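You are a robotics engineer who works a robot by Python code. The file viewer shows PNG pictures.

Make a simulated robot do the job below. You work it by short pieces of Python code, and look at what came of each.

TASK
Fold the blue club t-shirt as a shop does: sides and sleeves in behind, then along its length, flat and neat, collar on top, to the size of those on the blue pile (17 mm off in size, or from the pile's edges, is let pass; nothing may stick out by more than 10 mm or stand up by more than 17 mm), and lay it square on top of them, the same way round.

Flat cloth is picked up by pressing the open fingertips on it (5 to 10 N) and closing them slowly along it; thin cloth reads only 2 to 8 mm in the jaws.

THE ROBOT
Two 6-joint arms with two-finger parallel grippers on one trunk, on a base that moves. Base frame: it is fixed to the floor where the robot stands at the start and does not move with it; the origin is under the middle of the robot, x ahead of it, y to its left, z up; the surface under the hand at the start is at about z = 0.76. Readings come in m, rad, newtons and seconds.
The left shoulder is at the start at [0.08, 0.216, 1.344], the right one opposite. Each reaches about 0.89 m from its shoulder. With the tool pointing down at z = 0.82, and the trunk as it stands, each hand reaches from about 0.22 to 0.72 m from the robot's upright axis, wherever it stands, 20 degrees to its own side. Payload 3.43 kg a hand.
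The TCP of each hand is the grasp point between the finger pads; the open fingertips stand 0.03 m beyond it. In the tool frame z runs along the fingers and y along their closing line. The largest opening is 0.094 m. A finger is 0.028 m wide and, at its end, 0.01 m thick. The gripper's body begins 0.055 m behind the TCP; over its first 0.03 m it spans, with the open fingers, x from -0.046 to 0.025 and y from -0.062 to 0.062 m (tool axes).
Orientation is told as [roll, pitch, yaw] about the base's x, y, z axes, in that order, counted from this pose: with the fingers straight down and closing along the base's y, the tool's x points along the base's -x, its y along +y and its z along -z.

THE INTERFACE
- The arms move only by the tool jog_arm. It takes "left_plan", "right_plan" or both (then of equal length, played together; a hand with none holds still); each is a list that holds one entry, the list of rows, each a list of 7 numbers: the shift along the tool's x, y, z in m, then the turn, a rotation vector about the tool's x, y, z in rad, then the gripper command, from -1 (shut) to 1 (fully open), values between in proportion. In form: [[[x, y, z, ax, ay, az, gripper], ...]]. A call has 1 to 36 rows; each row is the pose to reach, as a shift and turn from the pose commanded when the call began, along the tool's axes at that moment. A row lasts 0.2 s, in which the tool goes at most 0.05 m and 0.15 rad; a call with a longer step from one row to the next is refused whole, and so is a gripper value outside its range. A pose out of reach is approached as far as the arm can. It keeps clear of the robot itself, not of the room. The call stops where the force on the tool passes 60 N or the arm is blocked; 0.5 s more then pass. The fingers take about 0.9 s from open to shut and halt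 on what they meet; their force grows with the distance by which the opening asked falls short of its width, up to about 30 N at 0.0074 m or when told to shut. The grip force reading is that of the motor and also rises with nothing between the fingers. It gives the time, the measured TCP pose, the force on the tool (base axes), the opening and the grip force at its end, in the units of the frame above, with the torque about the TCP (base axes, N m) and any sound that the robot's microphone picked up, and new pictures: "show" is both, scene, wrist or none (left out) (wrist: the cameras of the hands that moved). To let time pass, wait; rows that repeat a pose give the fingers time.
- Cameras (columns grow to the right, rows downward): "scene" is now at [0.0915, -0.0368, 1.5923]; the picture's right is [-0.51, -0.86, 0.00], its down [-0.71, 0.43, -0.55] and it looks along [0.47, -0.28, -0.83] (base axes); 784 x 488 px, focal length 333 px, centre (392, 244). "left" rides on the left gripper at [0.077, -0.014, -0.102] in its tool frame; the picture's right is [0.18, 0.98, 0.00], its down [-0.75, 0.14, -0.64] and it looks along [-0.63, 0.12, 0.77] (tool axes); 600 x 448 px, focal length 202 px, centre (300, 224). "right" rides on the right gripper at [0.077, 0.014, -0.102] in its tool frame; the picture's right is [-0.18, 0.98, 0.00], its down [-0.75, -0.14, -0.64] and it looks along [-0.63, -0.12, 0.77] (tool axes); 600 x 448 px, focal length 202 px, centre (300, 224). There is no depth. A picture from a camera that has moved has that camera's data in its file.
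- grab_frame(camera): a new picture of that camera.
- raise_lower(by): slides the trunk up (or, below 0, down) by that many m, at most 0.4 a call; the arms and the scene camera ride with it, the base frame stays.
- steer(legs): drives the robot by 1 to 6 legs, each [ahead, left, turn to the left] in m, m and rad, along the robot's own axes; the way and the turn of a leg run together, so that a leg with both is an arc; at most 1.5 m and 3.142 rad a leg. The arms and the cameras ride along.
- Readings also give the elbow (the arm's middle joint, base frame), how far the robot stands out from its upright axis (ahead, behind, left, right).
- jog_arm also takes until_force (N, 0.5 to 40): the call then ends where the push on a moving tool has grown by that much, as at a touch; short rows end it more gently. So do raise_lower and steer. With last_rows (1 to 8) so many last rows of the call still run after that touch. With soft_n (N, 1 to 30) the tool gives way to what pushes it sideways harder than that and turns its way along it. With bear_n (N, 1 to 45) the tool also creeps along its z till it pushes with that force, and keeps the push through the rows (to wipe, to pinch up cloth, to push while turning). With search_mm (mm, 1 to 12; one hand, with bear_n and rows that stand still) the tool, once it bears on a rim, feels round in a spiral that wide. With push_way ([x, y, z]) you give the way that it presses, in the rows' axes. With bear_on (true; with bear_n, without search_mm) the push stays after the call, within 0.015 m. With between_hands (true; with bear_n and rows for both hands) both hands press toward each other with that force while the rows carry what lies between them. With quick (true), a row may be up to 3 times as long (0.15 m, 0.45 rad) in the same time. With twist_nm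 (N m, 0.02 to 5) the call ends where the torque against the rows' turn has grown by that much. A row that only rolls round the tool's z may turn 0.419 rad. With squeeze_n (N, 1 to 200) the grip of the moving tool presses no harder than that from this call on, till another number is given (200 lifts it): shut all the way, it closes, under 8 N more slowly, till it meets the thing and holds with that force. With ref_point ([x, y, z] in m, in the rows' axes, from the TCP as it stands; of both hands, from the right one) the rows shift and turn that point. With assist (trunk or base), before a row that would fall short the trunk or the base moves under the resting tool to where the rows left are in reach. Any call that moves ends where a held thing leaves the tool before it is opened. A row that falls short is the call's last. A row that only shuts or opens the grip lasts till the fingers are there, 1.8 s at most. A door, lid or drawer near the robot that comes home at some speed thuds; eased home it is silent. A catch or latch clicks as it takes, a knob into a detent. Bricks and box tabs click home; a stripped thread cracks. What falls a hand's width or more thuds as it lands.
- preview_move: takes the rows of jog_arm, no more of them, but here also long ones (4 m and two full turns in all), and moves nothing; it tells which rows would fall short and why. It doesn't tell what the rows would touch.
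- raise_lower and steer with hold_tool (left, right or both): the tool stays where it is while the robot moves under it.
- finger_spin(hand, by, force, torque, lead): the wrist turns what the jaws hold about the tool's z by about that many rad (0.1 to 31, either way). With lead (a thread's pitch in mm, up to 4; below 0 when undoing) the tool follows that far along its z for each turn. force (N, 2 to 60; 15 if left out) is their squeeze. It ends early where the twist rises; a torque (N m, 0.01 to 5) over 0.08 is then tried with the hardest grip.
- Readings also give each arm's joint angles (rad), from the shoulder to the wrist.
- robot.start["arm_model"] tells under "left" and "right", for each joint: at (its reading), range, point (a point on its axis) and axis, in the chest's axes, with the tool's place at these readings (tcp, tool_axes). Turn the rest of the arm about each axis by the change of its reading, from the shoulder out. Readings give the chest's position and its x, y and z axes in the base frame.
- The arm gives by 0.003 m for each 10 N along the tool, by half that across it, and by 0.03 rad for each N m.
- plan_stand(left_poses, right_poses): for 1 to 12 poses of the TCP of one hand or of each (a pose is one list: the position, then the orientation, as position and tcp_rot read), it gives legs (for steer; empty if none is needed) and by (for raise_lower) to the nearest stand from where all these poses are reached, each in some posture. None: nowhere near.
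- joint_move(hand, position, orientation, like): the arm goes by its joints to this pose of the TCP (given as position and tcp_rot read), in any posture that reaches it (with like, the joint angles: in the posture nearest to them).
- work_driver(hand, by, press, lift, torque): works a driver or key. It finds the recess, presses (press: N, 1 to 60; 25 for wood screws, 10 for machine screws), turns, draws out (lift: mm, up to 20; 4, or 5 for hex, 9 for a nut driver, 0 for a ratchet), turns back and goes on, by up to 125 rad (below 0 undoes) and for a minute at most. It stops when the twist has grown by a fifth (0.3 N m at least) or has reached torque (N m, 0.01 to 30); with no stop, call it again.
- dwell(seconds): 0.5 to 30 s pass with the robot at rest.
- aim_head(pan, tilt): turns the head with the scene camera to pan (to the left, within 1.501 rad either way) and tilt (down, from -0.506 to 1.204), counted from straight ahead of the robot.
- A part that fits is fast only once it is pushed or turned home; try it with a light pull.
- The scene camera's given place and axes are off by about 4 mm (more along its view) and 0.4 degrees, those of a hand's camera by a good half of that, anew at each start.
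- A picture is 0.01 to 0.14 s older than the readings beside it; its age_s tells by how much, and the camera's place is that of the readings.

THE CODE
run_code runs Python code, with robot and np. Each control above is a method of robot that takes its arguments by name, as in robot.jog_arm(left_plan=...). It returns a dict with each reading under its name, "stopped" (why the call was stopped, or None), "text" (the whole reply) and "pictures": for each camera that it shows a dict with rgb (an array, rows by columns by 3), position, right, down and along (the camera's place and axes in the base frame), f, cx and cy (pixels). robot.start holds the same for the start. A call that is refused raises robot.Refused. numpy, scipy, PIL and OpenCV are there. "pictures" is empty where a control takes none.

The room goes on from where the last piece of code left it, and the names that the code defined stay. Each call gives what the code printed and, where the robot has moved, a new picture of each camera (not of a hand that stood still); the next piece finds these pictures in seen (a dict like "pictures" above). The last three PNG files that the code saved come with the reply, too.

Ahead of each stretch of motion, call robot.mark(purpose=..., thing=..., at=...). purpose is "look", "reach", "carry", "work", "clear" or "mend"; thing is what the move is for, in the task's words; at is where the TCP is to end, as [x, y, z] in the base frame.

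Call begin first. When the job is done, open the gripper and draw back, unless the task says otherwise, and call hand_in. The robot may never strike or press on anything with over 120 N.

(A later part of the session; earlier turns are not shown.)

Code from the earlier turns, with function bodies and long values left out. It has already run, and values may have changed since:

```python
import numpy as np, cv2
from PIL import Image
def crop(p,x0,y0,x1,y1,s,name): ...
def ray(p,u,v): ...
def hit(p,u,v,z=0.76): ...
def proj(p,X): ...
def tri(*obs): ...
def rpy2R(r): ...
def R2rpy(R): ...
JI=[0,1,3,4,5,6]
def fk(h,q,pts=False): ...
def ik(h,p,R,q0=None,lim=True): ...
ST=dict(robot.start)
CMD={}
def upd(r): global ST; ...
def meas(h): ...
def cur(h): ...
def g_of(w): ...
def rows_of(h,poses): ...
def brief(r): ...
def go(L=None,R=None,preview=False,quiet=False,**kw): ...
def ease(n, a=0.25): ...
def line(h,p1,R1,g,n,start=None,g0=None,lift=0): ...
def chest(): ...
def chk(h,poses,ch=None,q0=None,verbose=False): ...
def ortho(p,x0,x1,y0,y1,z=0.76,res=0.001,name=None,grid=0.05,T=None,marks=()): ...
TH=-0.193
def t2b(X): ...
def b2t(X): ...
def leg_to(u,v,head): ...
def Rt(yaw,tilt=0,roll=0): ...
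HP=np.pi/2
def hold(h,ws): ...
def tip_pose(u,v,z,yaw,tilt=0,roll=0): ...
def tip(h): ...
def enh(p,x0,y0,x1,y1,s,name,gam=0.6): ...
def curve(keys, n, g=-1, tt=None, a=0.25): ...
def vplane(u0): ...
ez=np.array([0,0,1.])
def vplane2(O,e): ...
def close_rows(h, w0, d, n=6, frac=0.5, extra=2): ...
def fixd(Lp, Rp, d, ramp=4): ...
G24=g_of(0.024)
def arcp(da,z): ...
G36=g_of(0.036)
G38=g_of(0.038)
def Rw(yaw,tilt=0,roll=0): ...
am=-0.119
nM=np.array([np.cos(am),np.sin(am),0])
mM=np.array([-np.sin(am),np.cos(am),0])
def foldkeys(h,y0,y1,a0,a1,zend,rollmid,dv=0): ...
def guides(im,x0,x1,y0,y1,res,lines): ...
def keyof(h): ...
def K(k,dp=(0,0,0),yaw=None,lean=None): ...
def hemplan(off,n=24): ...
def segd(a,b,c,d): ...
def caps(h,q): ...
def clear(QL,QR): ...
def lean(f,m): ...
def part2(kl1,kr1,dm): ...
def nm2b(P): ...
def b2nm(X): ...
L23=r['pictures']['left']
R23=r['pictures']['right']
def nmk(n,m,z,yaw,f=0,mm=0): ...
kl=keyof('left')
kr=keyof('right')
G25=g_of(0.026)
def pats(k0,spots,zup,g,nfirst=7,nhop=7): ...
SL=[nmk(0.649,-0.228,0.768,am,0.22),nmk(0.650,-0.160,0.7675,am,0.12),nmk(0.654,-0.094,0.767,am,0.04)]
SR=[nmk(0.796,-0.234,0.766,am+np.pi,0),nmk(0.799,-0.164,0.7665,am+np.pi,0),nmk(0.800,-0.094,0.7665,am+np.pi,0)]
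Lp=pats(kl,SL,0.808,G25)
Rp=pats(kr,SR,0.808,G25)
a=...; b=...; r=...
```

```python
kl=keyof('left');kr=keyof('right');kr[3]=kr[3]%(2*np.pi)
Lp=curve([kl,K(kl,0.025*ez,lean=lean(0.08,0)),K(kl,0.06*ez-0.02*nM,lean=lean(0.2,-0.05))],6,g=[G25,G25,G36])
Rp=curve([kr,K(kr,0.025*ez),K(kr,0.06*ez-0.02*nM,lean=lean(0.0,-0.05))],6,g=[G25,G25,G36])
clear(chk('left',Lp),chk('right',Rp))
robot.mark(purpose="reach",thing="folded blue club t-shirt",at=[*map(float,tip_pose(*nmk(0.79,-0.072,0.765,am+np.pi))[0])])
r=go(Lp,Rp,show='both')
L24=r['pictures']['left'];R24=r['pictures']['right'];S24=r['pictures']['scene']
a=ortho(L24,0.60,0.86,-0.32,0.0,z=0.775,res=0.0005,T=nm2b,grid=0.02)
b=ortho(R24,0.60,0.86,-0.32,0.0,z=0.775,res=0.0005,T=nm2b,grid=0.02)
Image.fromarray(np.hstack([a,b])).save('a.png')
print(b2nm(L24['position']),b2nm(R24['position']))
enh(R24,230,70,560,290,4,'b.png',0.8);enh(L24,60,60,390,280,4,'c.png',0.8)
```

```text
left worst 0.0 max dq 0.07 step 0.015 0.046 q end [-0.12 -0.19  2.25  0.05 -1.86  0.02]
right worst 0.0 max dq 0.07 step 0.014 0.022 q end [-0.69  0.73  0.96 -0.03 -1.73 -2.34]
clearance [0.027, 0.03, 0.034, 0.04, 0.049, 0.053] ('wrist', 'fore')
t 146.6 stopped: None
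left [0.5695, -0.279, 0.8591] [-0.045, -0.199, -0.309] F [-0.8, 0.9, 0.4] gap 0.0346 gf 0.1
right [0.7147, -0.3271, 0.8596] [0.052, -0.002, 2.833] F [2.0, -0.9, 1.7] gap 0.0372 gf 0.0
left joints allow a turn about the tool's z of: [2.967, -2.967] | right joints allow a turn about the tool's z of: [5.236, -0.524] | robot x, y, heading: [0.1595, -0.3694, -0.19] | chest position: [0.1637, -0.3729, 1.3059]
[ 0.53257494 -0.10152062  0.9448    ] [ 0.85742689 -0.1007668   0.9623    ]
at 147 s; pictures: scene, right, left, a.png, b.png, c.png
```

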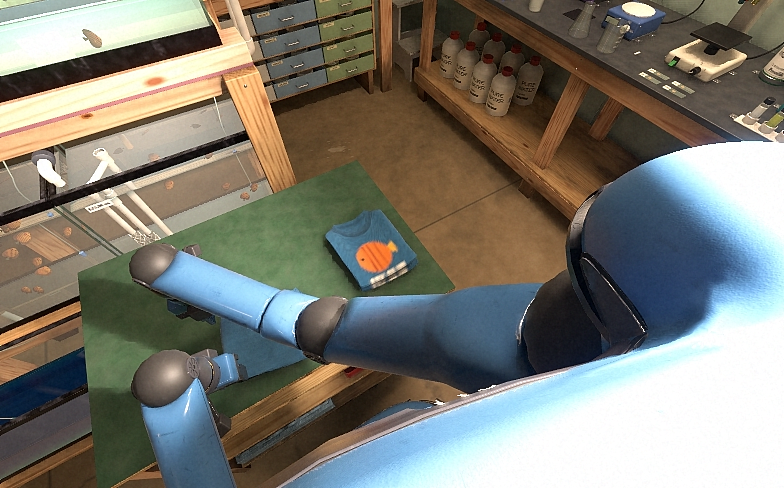

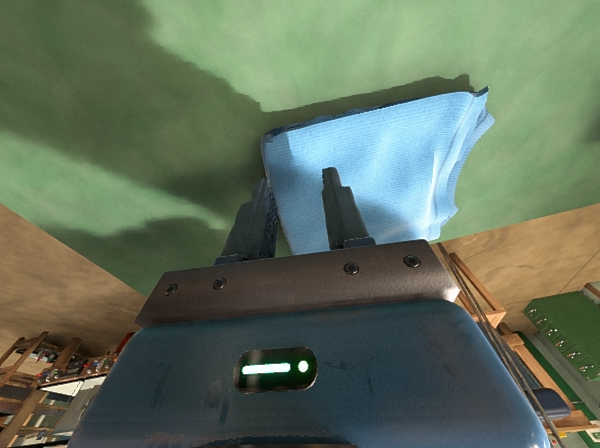

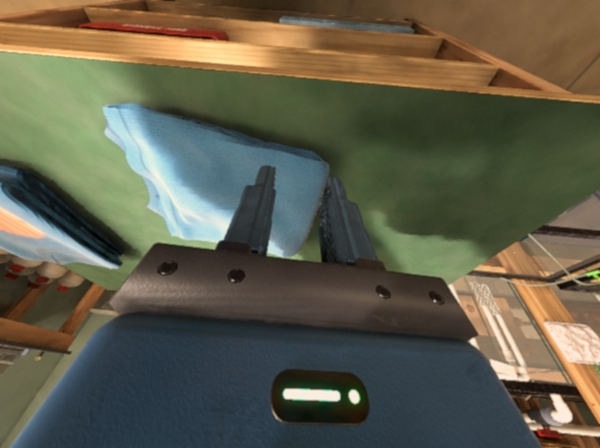

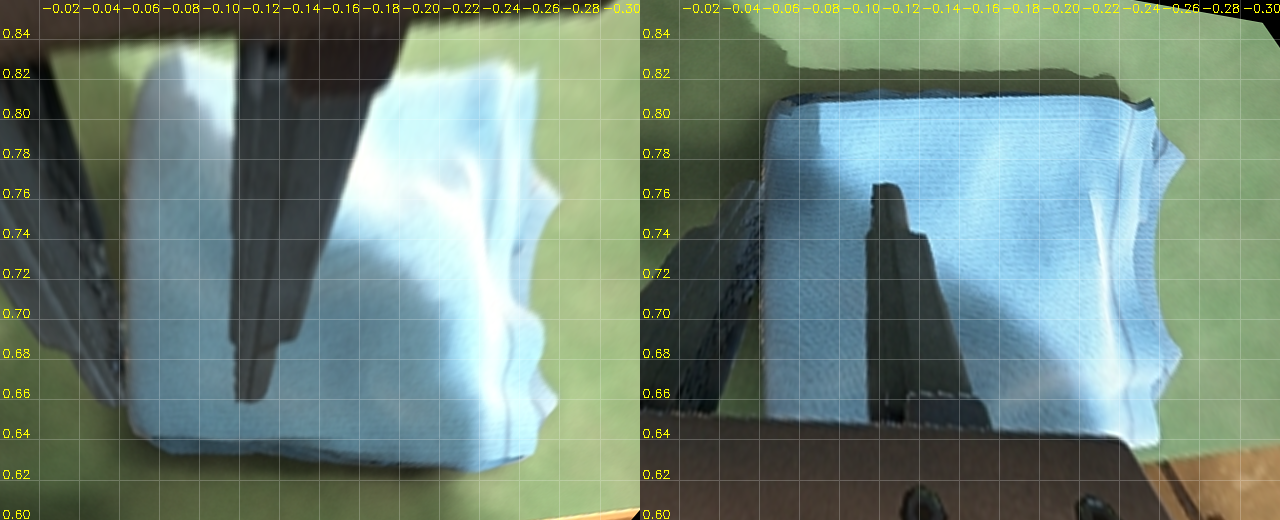

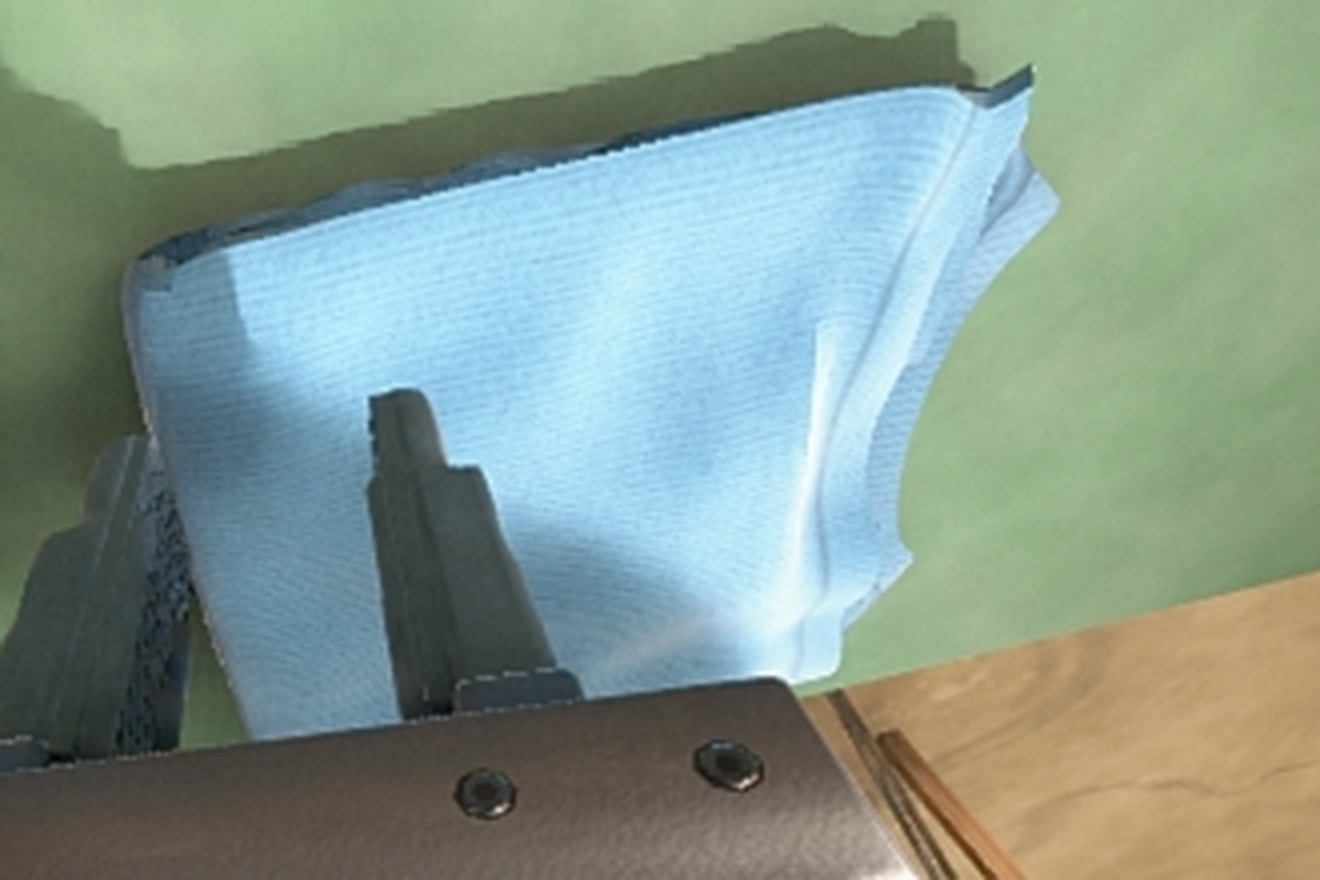

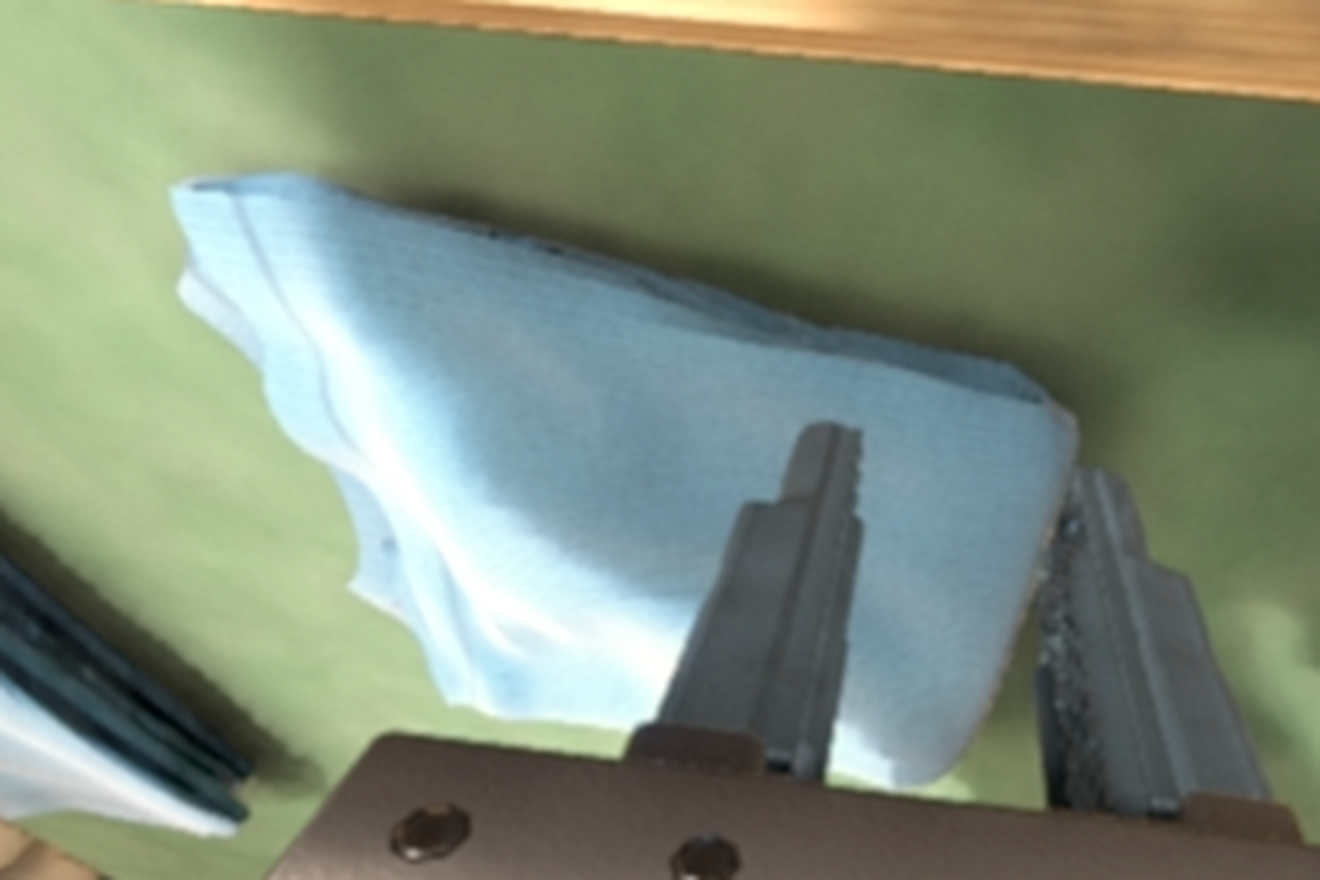

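```python
c,A=chest();BASE2=np.array([0.259,-0.296])
ch2=(t2b([*BASE2,c[2]]),A)
gl=nmk(0.655,-0.074,0.772,am,0.07,-0.16);gr=nmk(0.791,-0.074,0.772,am+np.pi,0,-0.16)
cl=nmk(0.655,-0.088,0.768,am,0.07,-0.30);cr=nmk(0.791,-0.088,0.768,am+np.pi,0,-0.30)
qL=np.array(ST['left_joint angles'])[JI];qR=np.array(ST['right_joint angles'])[JI]
a=[(*tip_pose(*k),0) for k in (gl,cl)];b=[(*tip_pose(*k),0) for k in (gr,cr)]
QL=chk('left',a,ch2,qL,True);QR=chk('right',b,ch2,qR,True);clear(QL,QR)
def pairkeys(cen,psi,z,ll,lr,half=0.068):
    # psi: heading of the line from the left hand to the right hand
    e=np.array([np.cos(psi),np.sin(psi),0]);c0=np.array([cen[0],cen[1],z])
    return np.array([*(c0-half*e),psi,*ll]),np.array([*(c0+half*e),psi+np.pi,*lr])
cen0=(cl[:2]+cr[:2])/2
def turnplan(k0l,k0r,n=26):
    ks=[(k0l,k0r),pairkeys(cen0+[0.02,-0.012],am-0.12,1.0,(0.2,-0.22),(0.08,-0.22)),pairkeys([0.79,-0.215],-0.65,1.02,(0.22,-0.08),(0.12,-0.08)),pairkeys([0.88,-0.265],-1.15,1.02,(0.22,-0.02),(0.2,0)),pairkeys([0.945,-0.296],-HP+0.04,1.02,(0.3,0.01),(0.3,0.01))]
    tt=[0,0.16,0.45,0.75,1]
    return curve([k[0] for k in ks],n,tt=tt),curve([k[1] for k in ks],n,tt=tt)
ch3=(t2b([*BASE2,1.505]),A)
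a,b=turnplan(K(cl,0.199*ez),K(cr,0.199*ez))
QL2=chk('left',a,ch3,QL[-1]);QR2=chk('right',b,ch3,QR[-1]);clear(QL2,QR2)
print([round(float(np.linalg.norm(x[0]+0.03*x[1][:,2]-y[0]-0.03*y[1][:,2])),3) for x,y in zip(a,b)])
```

```text
left 0 [ 0.6   -0.266  0.802] [-0.11 -0.16  2.04  0.17 -1.81  0.04] 0.0
left 1 [ 0.597 -0.276  0.797] [-0.05 -0.16  2.    0.31 -1.78  0.  ] 0.0
left worst 0.0 max dq 0.15 step 0.011 0.14 q end [-0.05 -0.16  2.    0.31 -1.78  0.  ]
right 0 [ 0.732 -0.309  0.802] [-0.71  0.73  0.78 -0.11 -1.63 -2.31] 0.0
right 1 [ 0.729 -0.318  0.797] [-0.73  0.83  0.56 -0.2  -1.61 -2.28] 0.0
right worst 0.0 max dq 0.23 step 0.011 0.14 q end [-0.73  0.83  0.56 -0.2  -1.61 -2.28]
clearance [0.027, 0.031] ('wrist', 'fore')
left worst 0.0 max dq 0.08 step 0.02 0.082 q end [-0.28  0.6   1.14 -0.09 -1.45 -1.26]
right worst 0.0 max dq 0.09 step 0.016 0.084 q end [-0.26  0.61  1.12 -0.07 -1.44 -1.35]
clearance [0.032, 0.033, 0.035, 0.037, 0.039, 0.04, 0.041, 0.042, 0.042, 0.041, 0.041, 0.04, 0.04, 0.039, 0.038, 0.037, 0.036, 0.035, 0.034, 0.033, 0.033, 0.033, 0.033, 0.032, 0.032, 0.032] ('wrist', 'fore')
[0.136, 0.136, 0.136, 0.136, 0.136, 0.136, 0.136, 0.135, 0.135, 0.135, 0.135, 0.136, 0.137, 0.137, 0.136, 0.136, 0.136, 0.136, 0.136, 0.136, 0.136, 0.136, 0.136, 0.136, 0.136, 0.136]
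at 147 s; pictures: none, as the robot has not moved
```

```python
r=upd(robot.steer(legs=[leg_to(*BASE2,TH)]));CMD.clear()
c,A=chest();print(r['stopped'],b2t(c),np.arctan2(A[1,0],A[0,0]))
kl=keyof('left');kr=keyof('right');kr[3]=kr[3]%(2*np.pi)
Lp=curve([kl,K(gl,0.03*ez,lean=lean(0.1,-0.14)),K(gl,0.006*ez)],7,g=G38)
Rp=curve([kr,K(gr,0.03*ez,lean=lean(0,-0.14)),K(gr,0.006*ez)],7,g=G38)
clear(chk('left',Lp),chk('right',Rp))
r=go(Lp,Rp,show='wrist')
enh(r['pictures']['right'],190,100,420,270,5,'a.png',0.8);enh(r['pictures']['left'],190,100,420,270,5,'b.png',0.8)
```

```text
None [ 0.26103521 -0.29399085  1.3059    ] -0.19239432671303883
left worst 0.0 max dq 0.04 step 0.012 0.041 q end [-0.12 -0.16  2.06  0.16 -1.83  0.04]
right worst 0.0 max dq 0.06 step 0.012 0.028 q end [-0.71  0.71  0.83 -0.11 -1.66 -2.31]
clearance [0.05, 0.042, 0.036, 0.031, 0.029, 0.027, 0.027] ('wrist', 'fore')
t 150.1 stopped: None
left [0.5988, -0.2671, 0.8084] [-0.157, -0.075, -0.304] F [-0.2, -0.5, -0.1] gap 0.0376 gf 0.0
right [0.7303, -0.3102, 0.8081] [0.152, 0.002, 2.831] F [-0.6, 0.5, -0.2] gap 0.0372 gf 0.1
left joints allow a turn about the tool's z of: [2.967, -2.967] | right joints allow a turn about the tool's z of: [5.236, -0.698] | robot x, y, heading: [0.1979, -0.3381, -0.191] | chest position: [0.1978, -0.3402, 1.3059]
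at 150 s; pictures: scene, right, left, a.png, b.png
```

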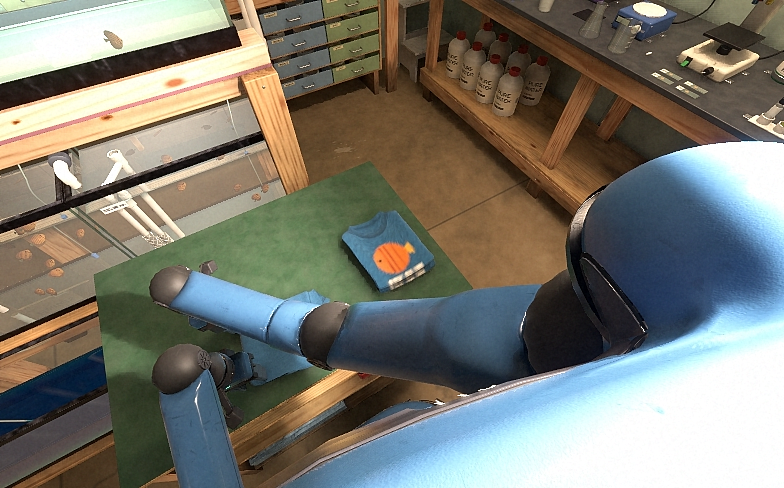

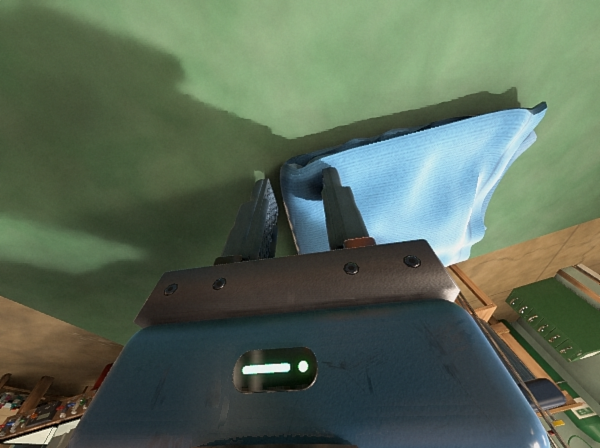

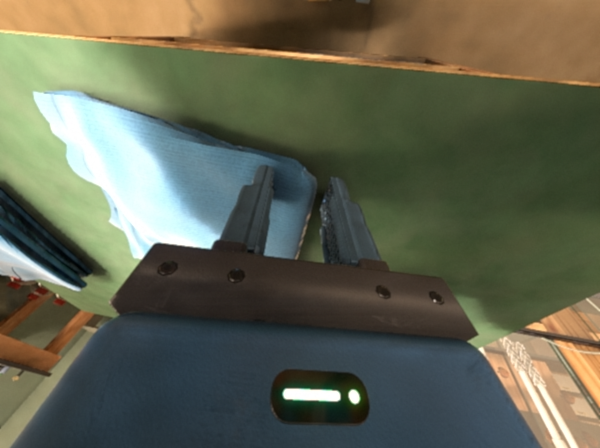

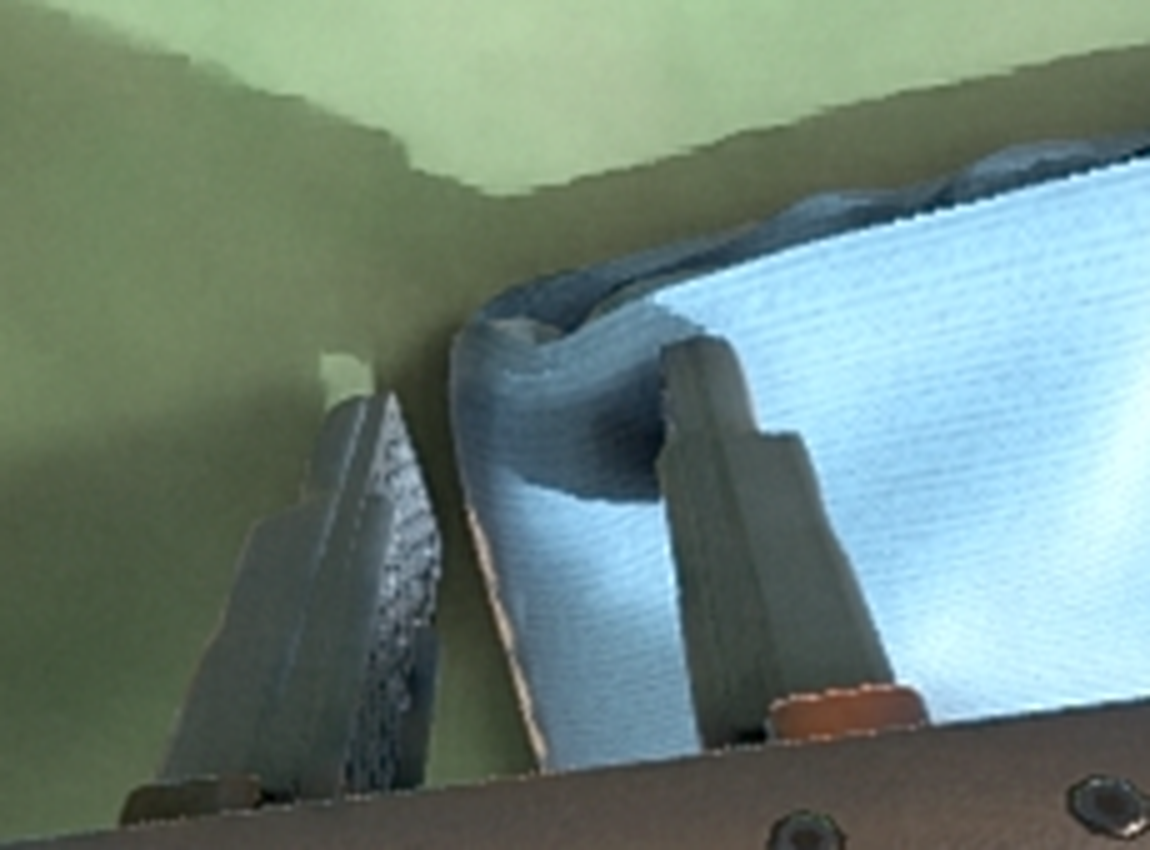

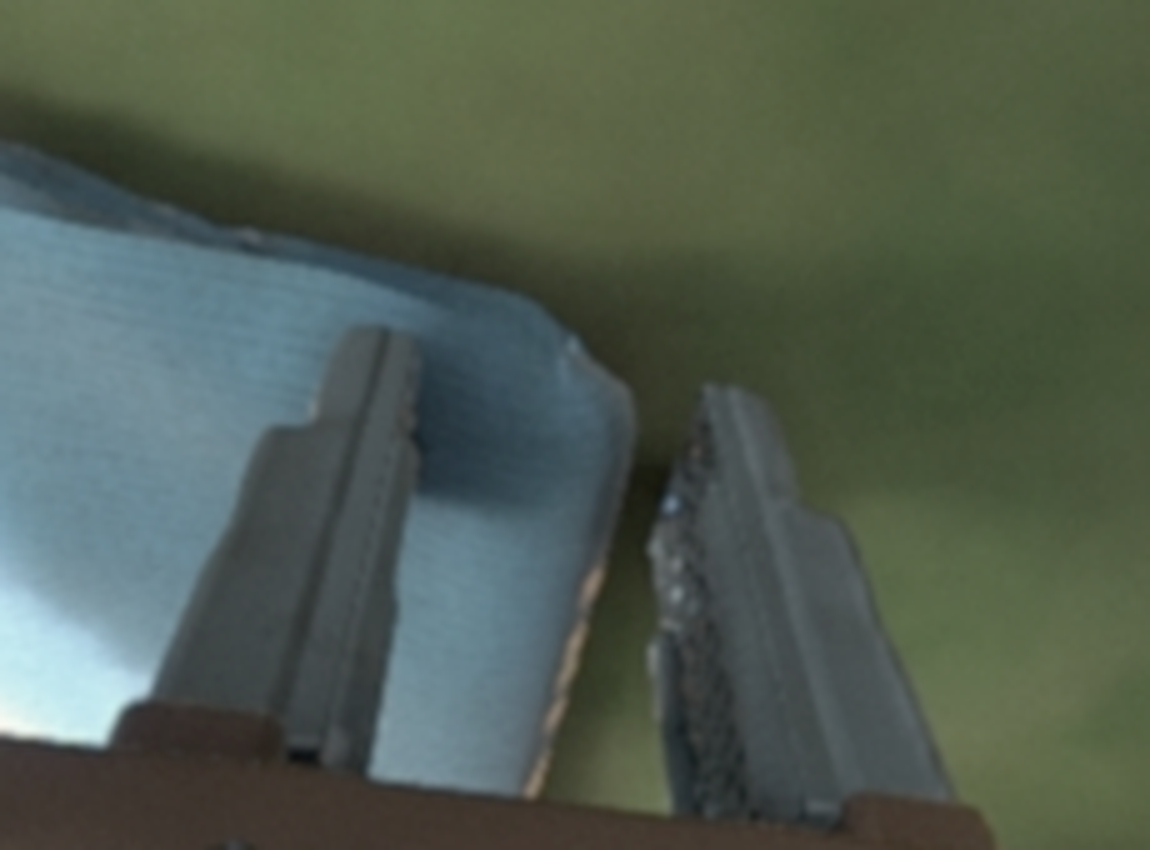

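```python
robot.mark(purpose="work",thing="folded blue club t-shirt",at=[*map(float,tip_pose(*cr)[0])])
go(line('left',*tip_pose(*K(gl,-0.004*ez)),G38,2),line('right',*tip_pose(*K(gr,-0.004*ez)),G38,2),quiet=True)
r=go(hold('left',[0.038]*4),hold('right',[0.038]*4),bear_n=6,show='wrist',quiet=True)
print(b2nm(t2b(tip('left'))),ST['left_ft_force'],b2nm(t2b(tip('right'))),ST['right_ft_force'])
Image.fromarray(np.hstack([r['pictures']['left']['rgb'][110:270,200:400],r['pictures']['right']['rgb'][110:270,200:400]])).resize((1600,640),Image.LANCZOS).save('c.png')
def scoop(h,n=9,extra=4,w0=0.038,w1=0.010,l0=0.16,l1=0.28):
    k=keyof(h);out=[]
    ax=lambda l: np.cos(l)*mM-np.sin(l)*ez
    inner=k[:3]-ax(l0)*w0/2
    for i in range(1,n+extra+1):
        w=w0*max(0,1-i/n*0.8) if i<=n else 0
        s=np.clip((i-1)/n,0,1);l=l0+(l1-l0)*s;wv=w0+(w1-w0)*s
        kk=k.copy();kk[:3]=inner+ax(l)*wv/2+0.002*s*mM;kk[4:6]+=lean(0,-(l-l0))
        out.append((*tip_pose(*kk),g_of(w)))
    return out
r=go(scoop('left'),scoop('right'),bear_n=6,show='wrist',squeeze_n=14)
print(b2nm(t2b(tip('left'))),b2nm(t2b(tip('right'))))
enh(r['pictures']['right'],190,100,420,270,5,'a.png',0.7);enh(r['pictures']['left'],190,100,420,270,5,'b.png',0.7)
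```

```text
[ 0.6542199  -0.07581352  0.76617094] [1.3, 0.6, 2.7] [ 0.7904921  -0.07611214  0.76499286] [1.3, 1.5, 5.9]
t 155.1 stopped: None
left [0.5968, -0.2753, 0.7969] [-0.279, -0.072, -0.295] F [0.6, 2.5, 5.7] gap 0.0106 gf 12.3
right [0.7282, -0.3173, 0.7965] [0.278, 0.003, 2.833] F [0.7, 3.4, 6.0] gap 0.0122 gf 12.3
left joints allow a turn about the tool's z of: [2.967, -2.967] | right joints allow a turn about the tool's z of: [5.236, -0.698] | robot x, y, heading: [0.1979, -0.3381, -0.191] | chest position: [0.1969, -0.3396, 1.3059]
[ 0.65470908 -0.08703898  0.76813478] [ 0.79055749 -0.08668366  0.76765194]
at 155 s; pictures: scene, right, left, c.png, a.png, b.png
```

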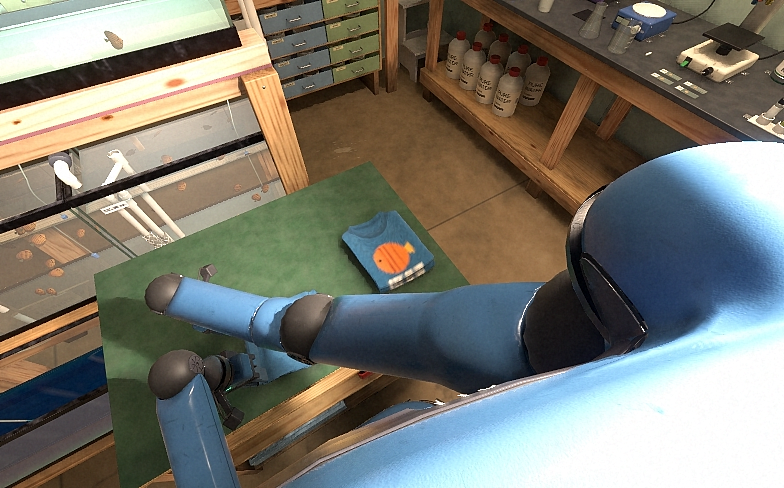

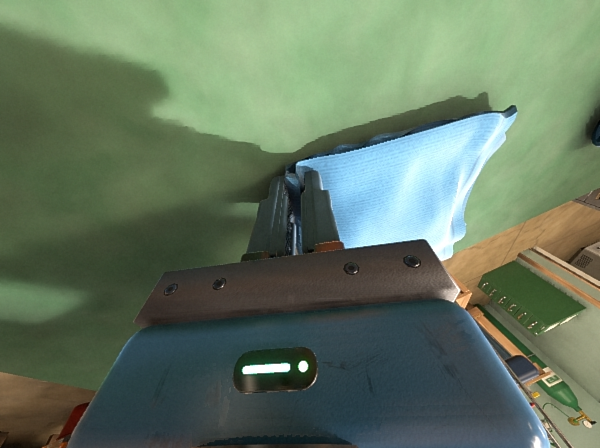

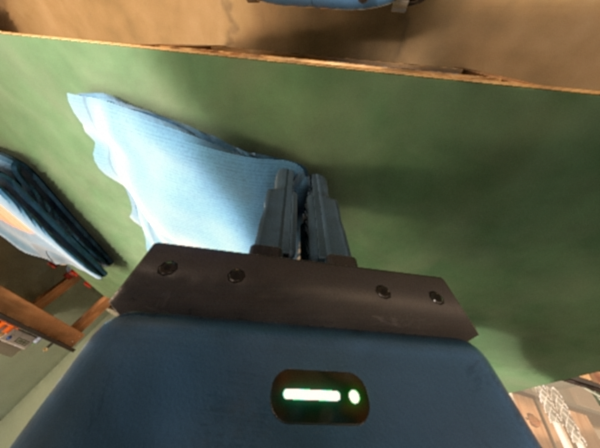

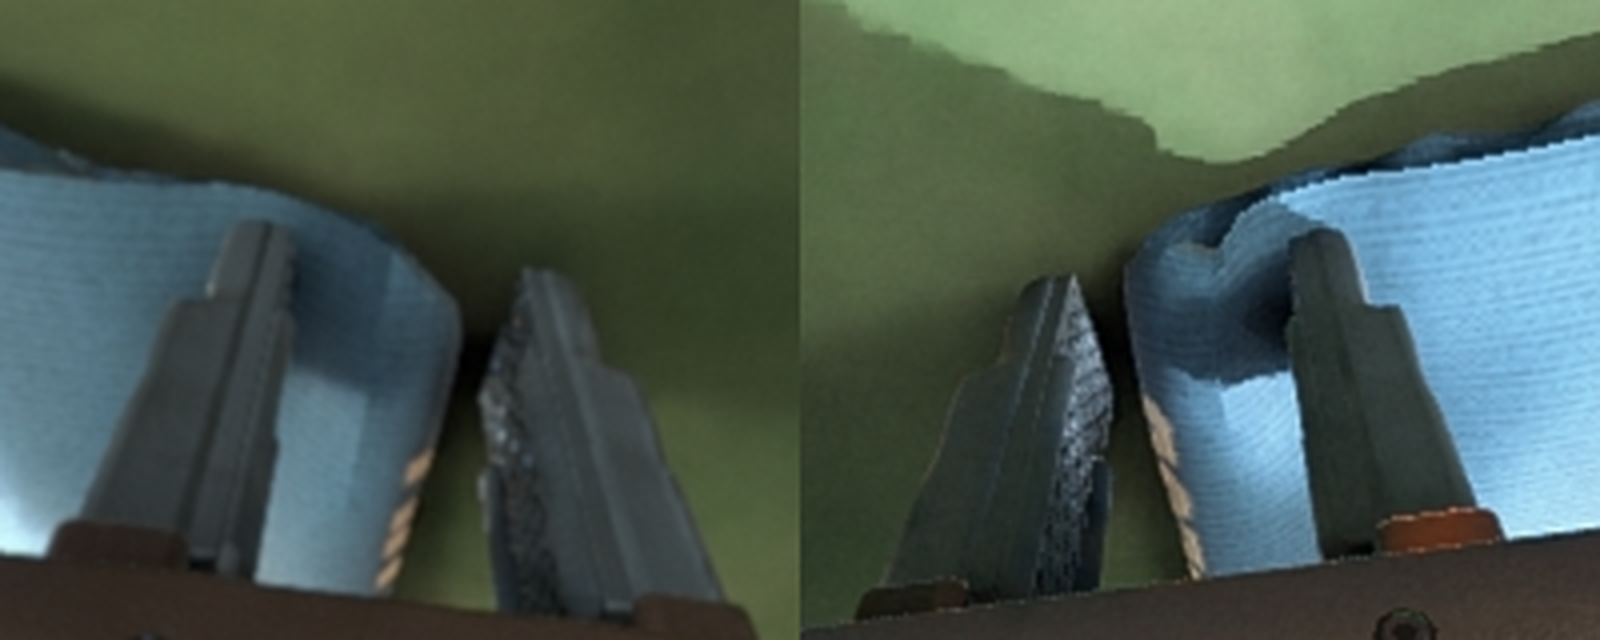

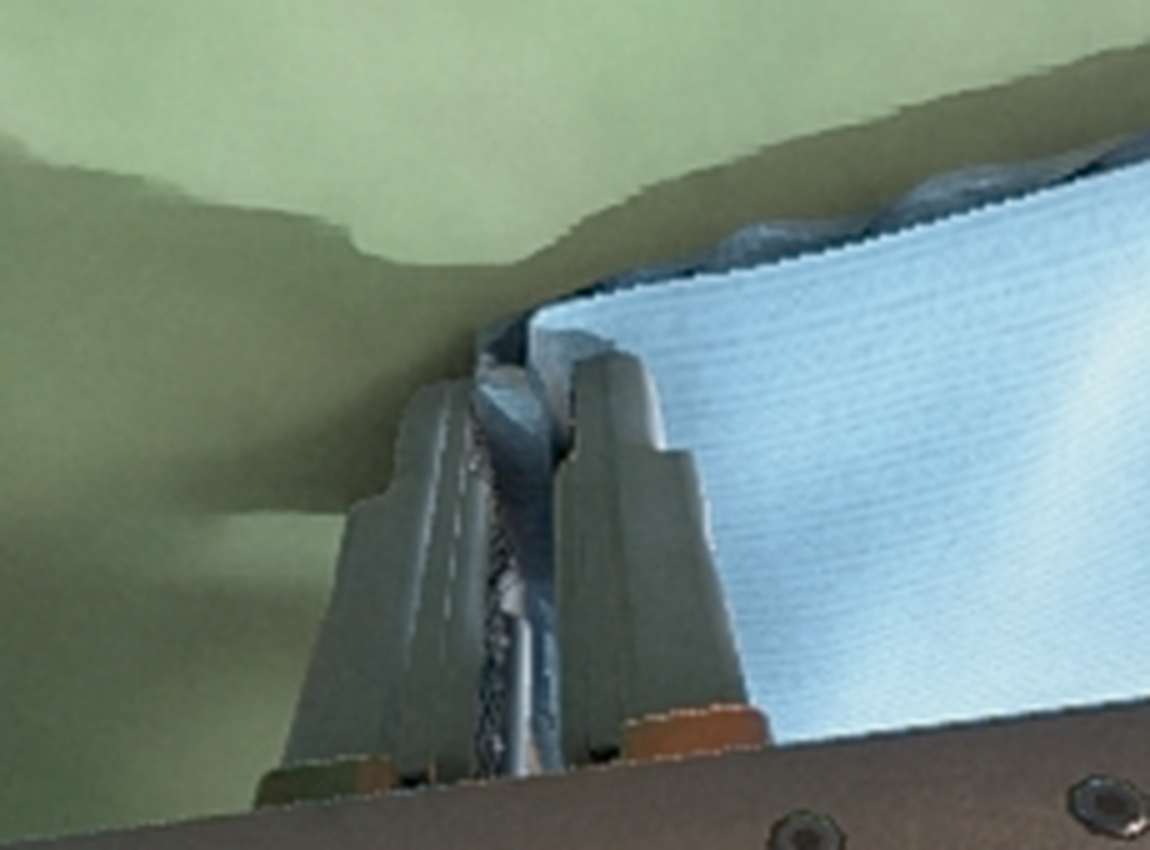

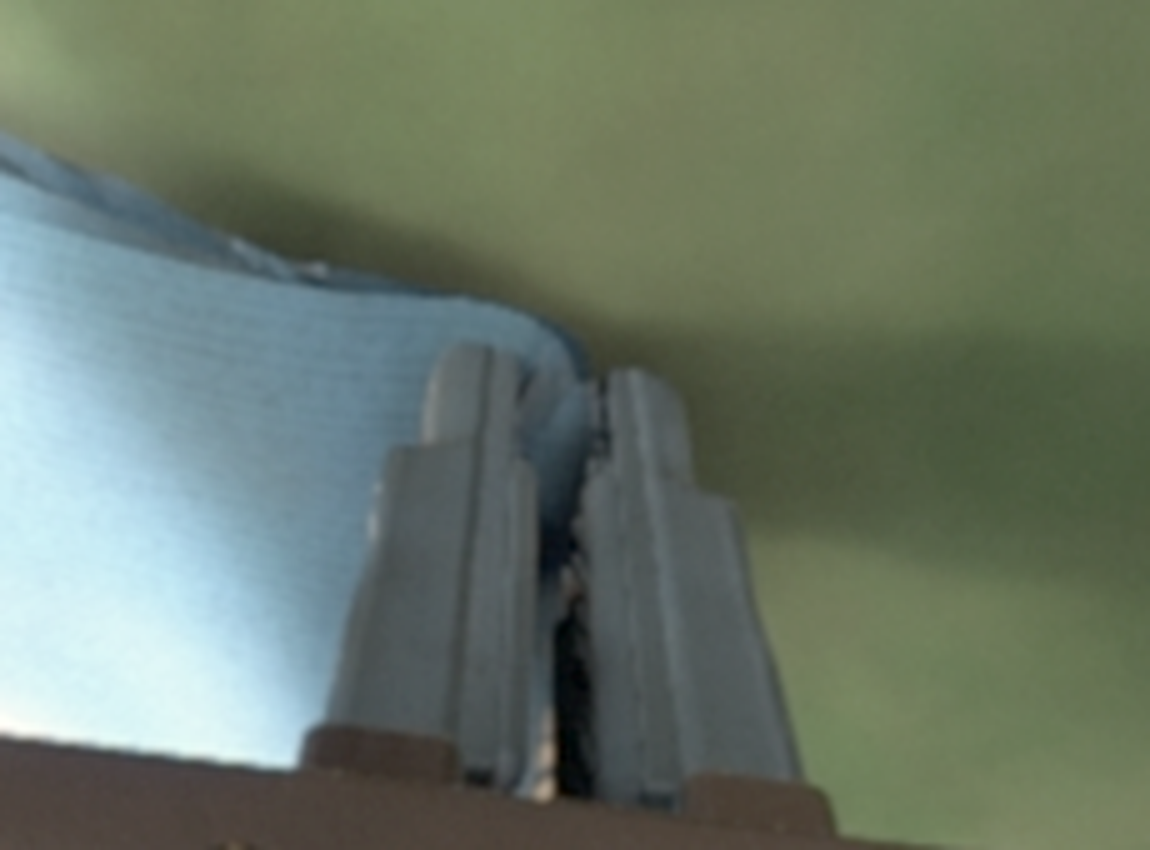

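```python
robot.mark(purpose="carry",thing="folded blue club t-shirt",at=[*map(float,tip_pose(0.705,-0.648,0.812,HP,0.8)[0])])
r=upd(robot.raise_lower(by=0.198));CMD.clear();brief(r)
L25=robot.grab_frame(camera='left')['pictures']['left'];R25=robot.grab_frame(camera='right')['pictures']['right']
enh(R25,200,80,450,280,5,'a.png',0.7);enh(L25,150,80,400,280,5,'b.png',0.7)
```

```text
t 158.1 stopped: None
left [0.597, -0.2762, 0.9908] [-0.286, -0.066, -0.295] F [0.5, 1.3, -1.3] gap 0.0084 gf 11.7
right [0.7274, -0.3188, 0.9909] [0.281, -0.002, 2.833] F [-2.1, -0.4, -1.4] gap 0.0084 gf 14.2
robot x, y, heading: [0.1979, -0.3381, -0.191] | chest position: [0.1983, -0.3402, 1.5039]
at 158 s; pictures: scene, right, left, a.png, b.png
```

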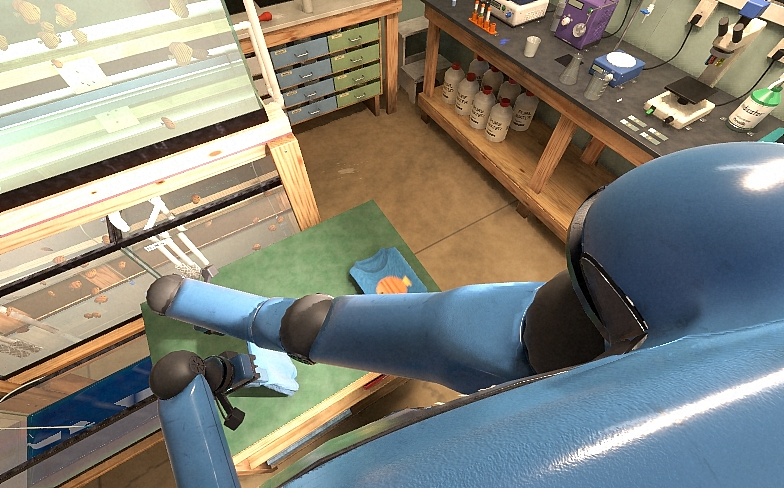

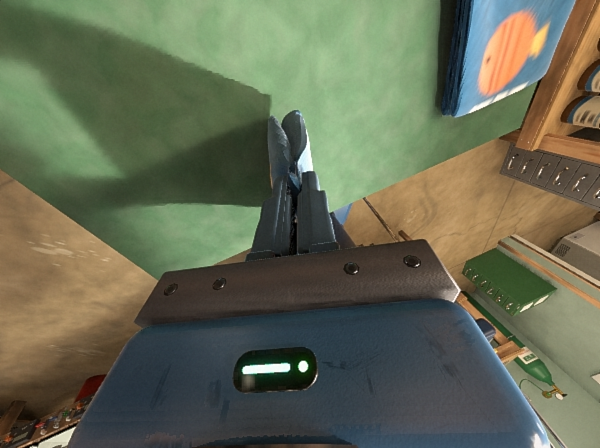

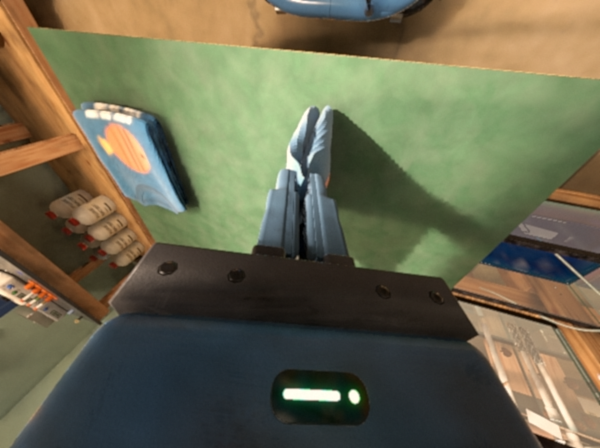

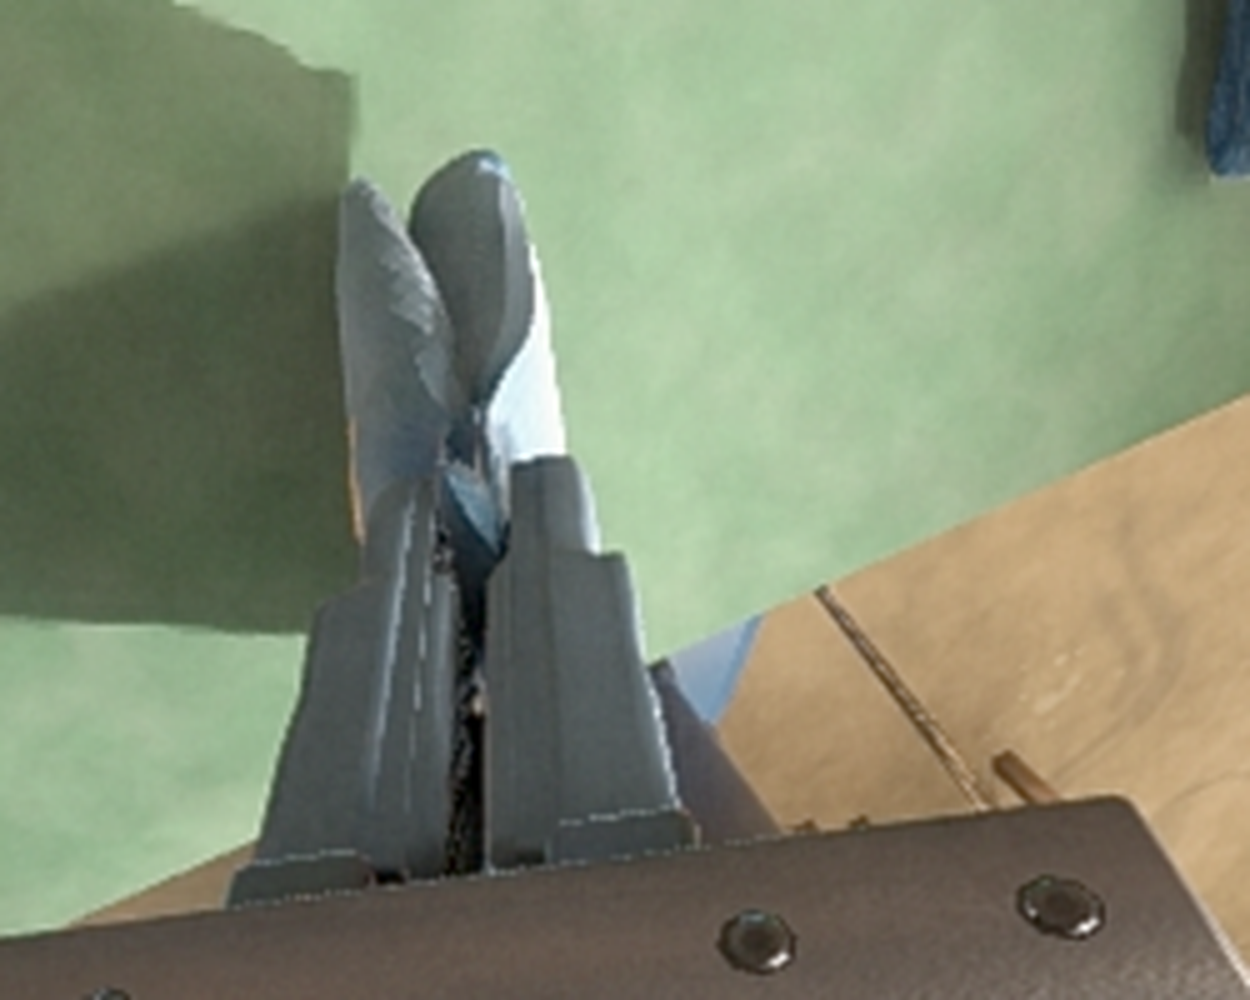

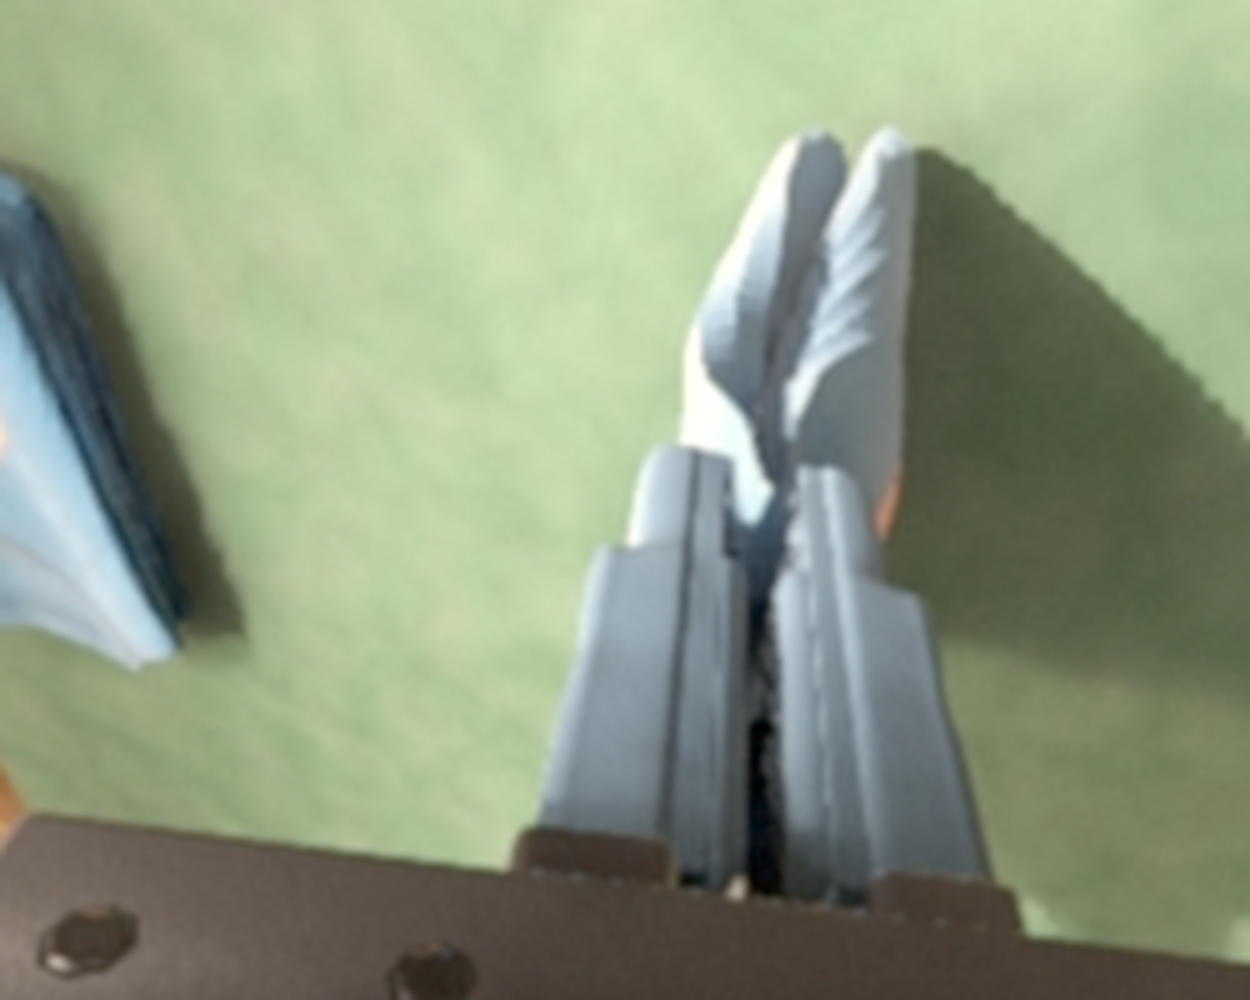

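```python
kl=keyof('left'); kr=keyof('right'); print(kl,kr)
print(chest())
```

```text
[ 0.63991847 -0.16517764  0.96208126 -0.11150624  0.03471382 -0.2912516 ] [ 0.77402488 -0.18161998  0.9620767   3.02628286 -0.03434336 -0.27890039]
(array([ 0.1983, -0.3402,  1.5039]), array([[ 9.815e-01,  1.916e-01,  4.000e-04],
       [-1.916e-01,  9.815e-01,  1.000e-04],
       [-4.000e-04, -1.000e-04,  1.000e+00]]))
at 158 s; pictures: none, as the robot has not moved
```

```python
kl=keyof('left'); kr=keyof('right'); kr[3]%=2*np.pi
a,b=turnplan(kl,kr)
clear(chk('left',a),chk('right',b))
print([round(float(np.linalg.norm((x[0]+0.03*x[1][:,2])-(y[0]+0.03*y[1][:,2]))),3) for x,y in zip(a,b)])
print([np.round(b2t((x[0]+0.03*x[1][:,2]+y[0]+0.03*y[1][:,2])/2),3).tolist() for x,y in zip(a,b)][::3])
r=go(a,b,preview=True)
```

```text
left worst 0.0 max dq 0.08 step 0.02 0.082 q end [-0.27  0.6   1.15 -0.09 -1.46 -1.26]
right worst 0.0 max dq 0.09 step 0.016 0.084 q end [-0.26  0.61  1.12 -0.07 -1.44 -1.35]
clearance [0.031, 0.033, 0.034, 0.037, 0.039, 0.04, 0.041, 0.042, 0.042, 0.041, 0.041, 0.04, 0.04, 0.039, 0.038, 0.037, 0.036, 0.035, 0.034, 0.033, 0.033, 0.033, 0.033, 0.032, 0.032, 0.032] ('wrist', 'fore')
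[0.135, 0.136, 0.136, 0.136, 0.136, 0.136, 0.136, 0.135, 0.135, 0.135, 0.135, 0.136, 0.137, 0.137, 0.136, 0.136, 0.136, 0.136, 0.136, 0.136, 0.136, 0.136, 0.136, 0.136, 0.136, 0.136]
[[0.708, -0.174, 0.965], [0.717, -0.179, 0.986], [0.738, -0.19, 1.006], [0.768, -0.205, 1.018], [0.803, -0.222, 1.02], [0.847, -0.247, 1.02], [0.889, -0.269, 1.02], [0.924, -0.286, 1.02], [0.942, -0.295, 1.02]]
every row is in reach
at 159 s; pictures: scene
```

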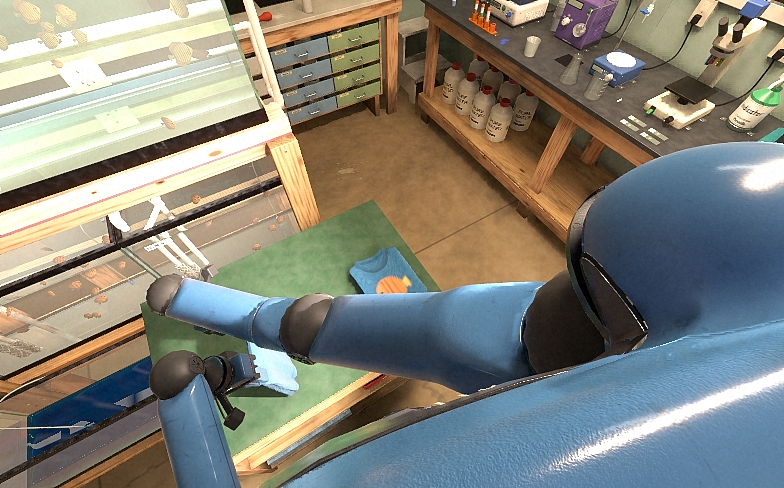

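```python
r=go(a,b,show='both')
print(keyof('left'),keyof('right'))
```

```text
t 165.1 stopped: None
left [0.8711, -0.4035, 1.0503] [0.302, 0.002, -1.724] F [-0.5, 0.3, -0.2] gap 0.0076 gf 19.7
right [0.8514, -0.5377, 1.0497] [-0.305, 0.002, 1.415] F [1.1, 0.8, 0.1] gap 0.008 gf 14.2
left joints allow a turn about the tool's z of: [1.745, -4.189] | right joints allow a turn about the tool's z of: [4.363, -1.571] | robot x, y, heading: [0.1979, -0.3381, -0.191] | chest position: [0.1983, -0.3404, 1.5039]
[ 0.941233   -0.22851556  1.02165775 -1.53130432  0.30168394  0.01395262] [ 0.94772999 -0.36413679  1.02108465  1.60830739  0.30486121  0.00940826]
at 165 s; pictures: scene, right, left
```

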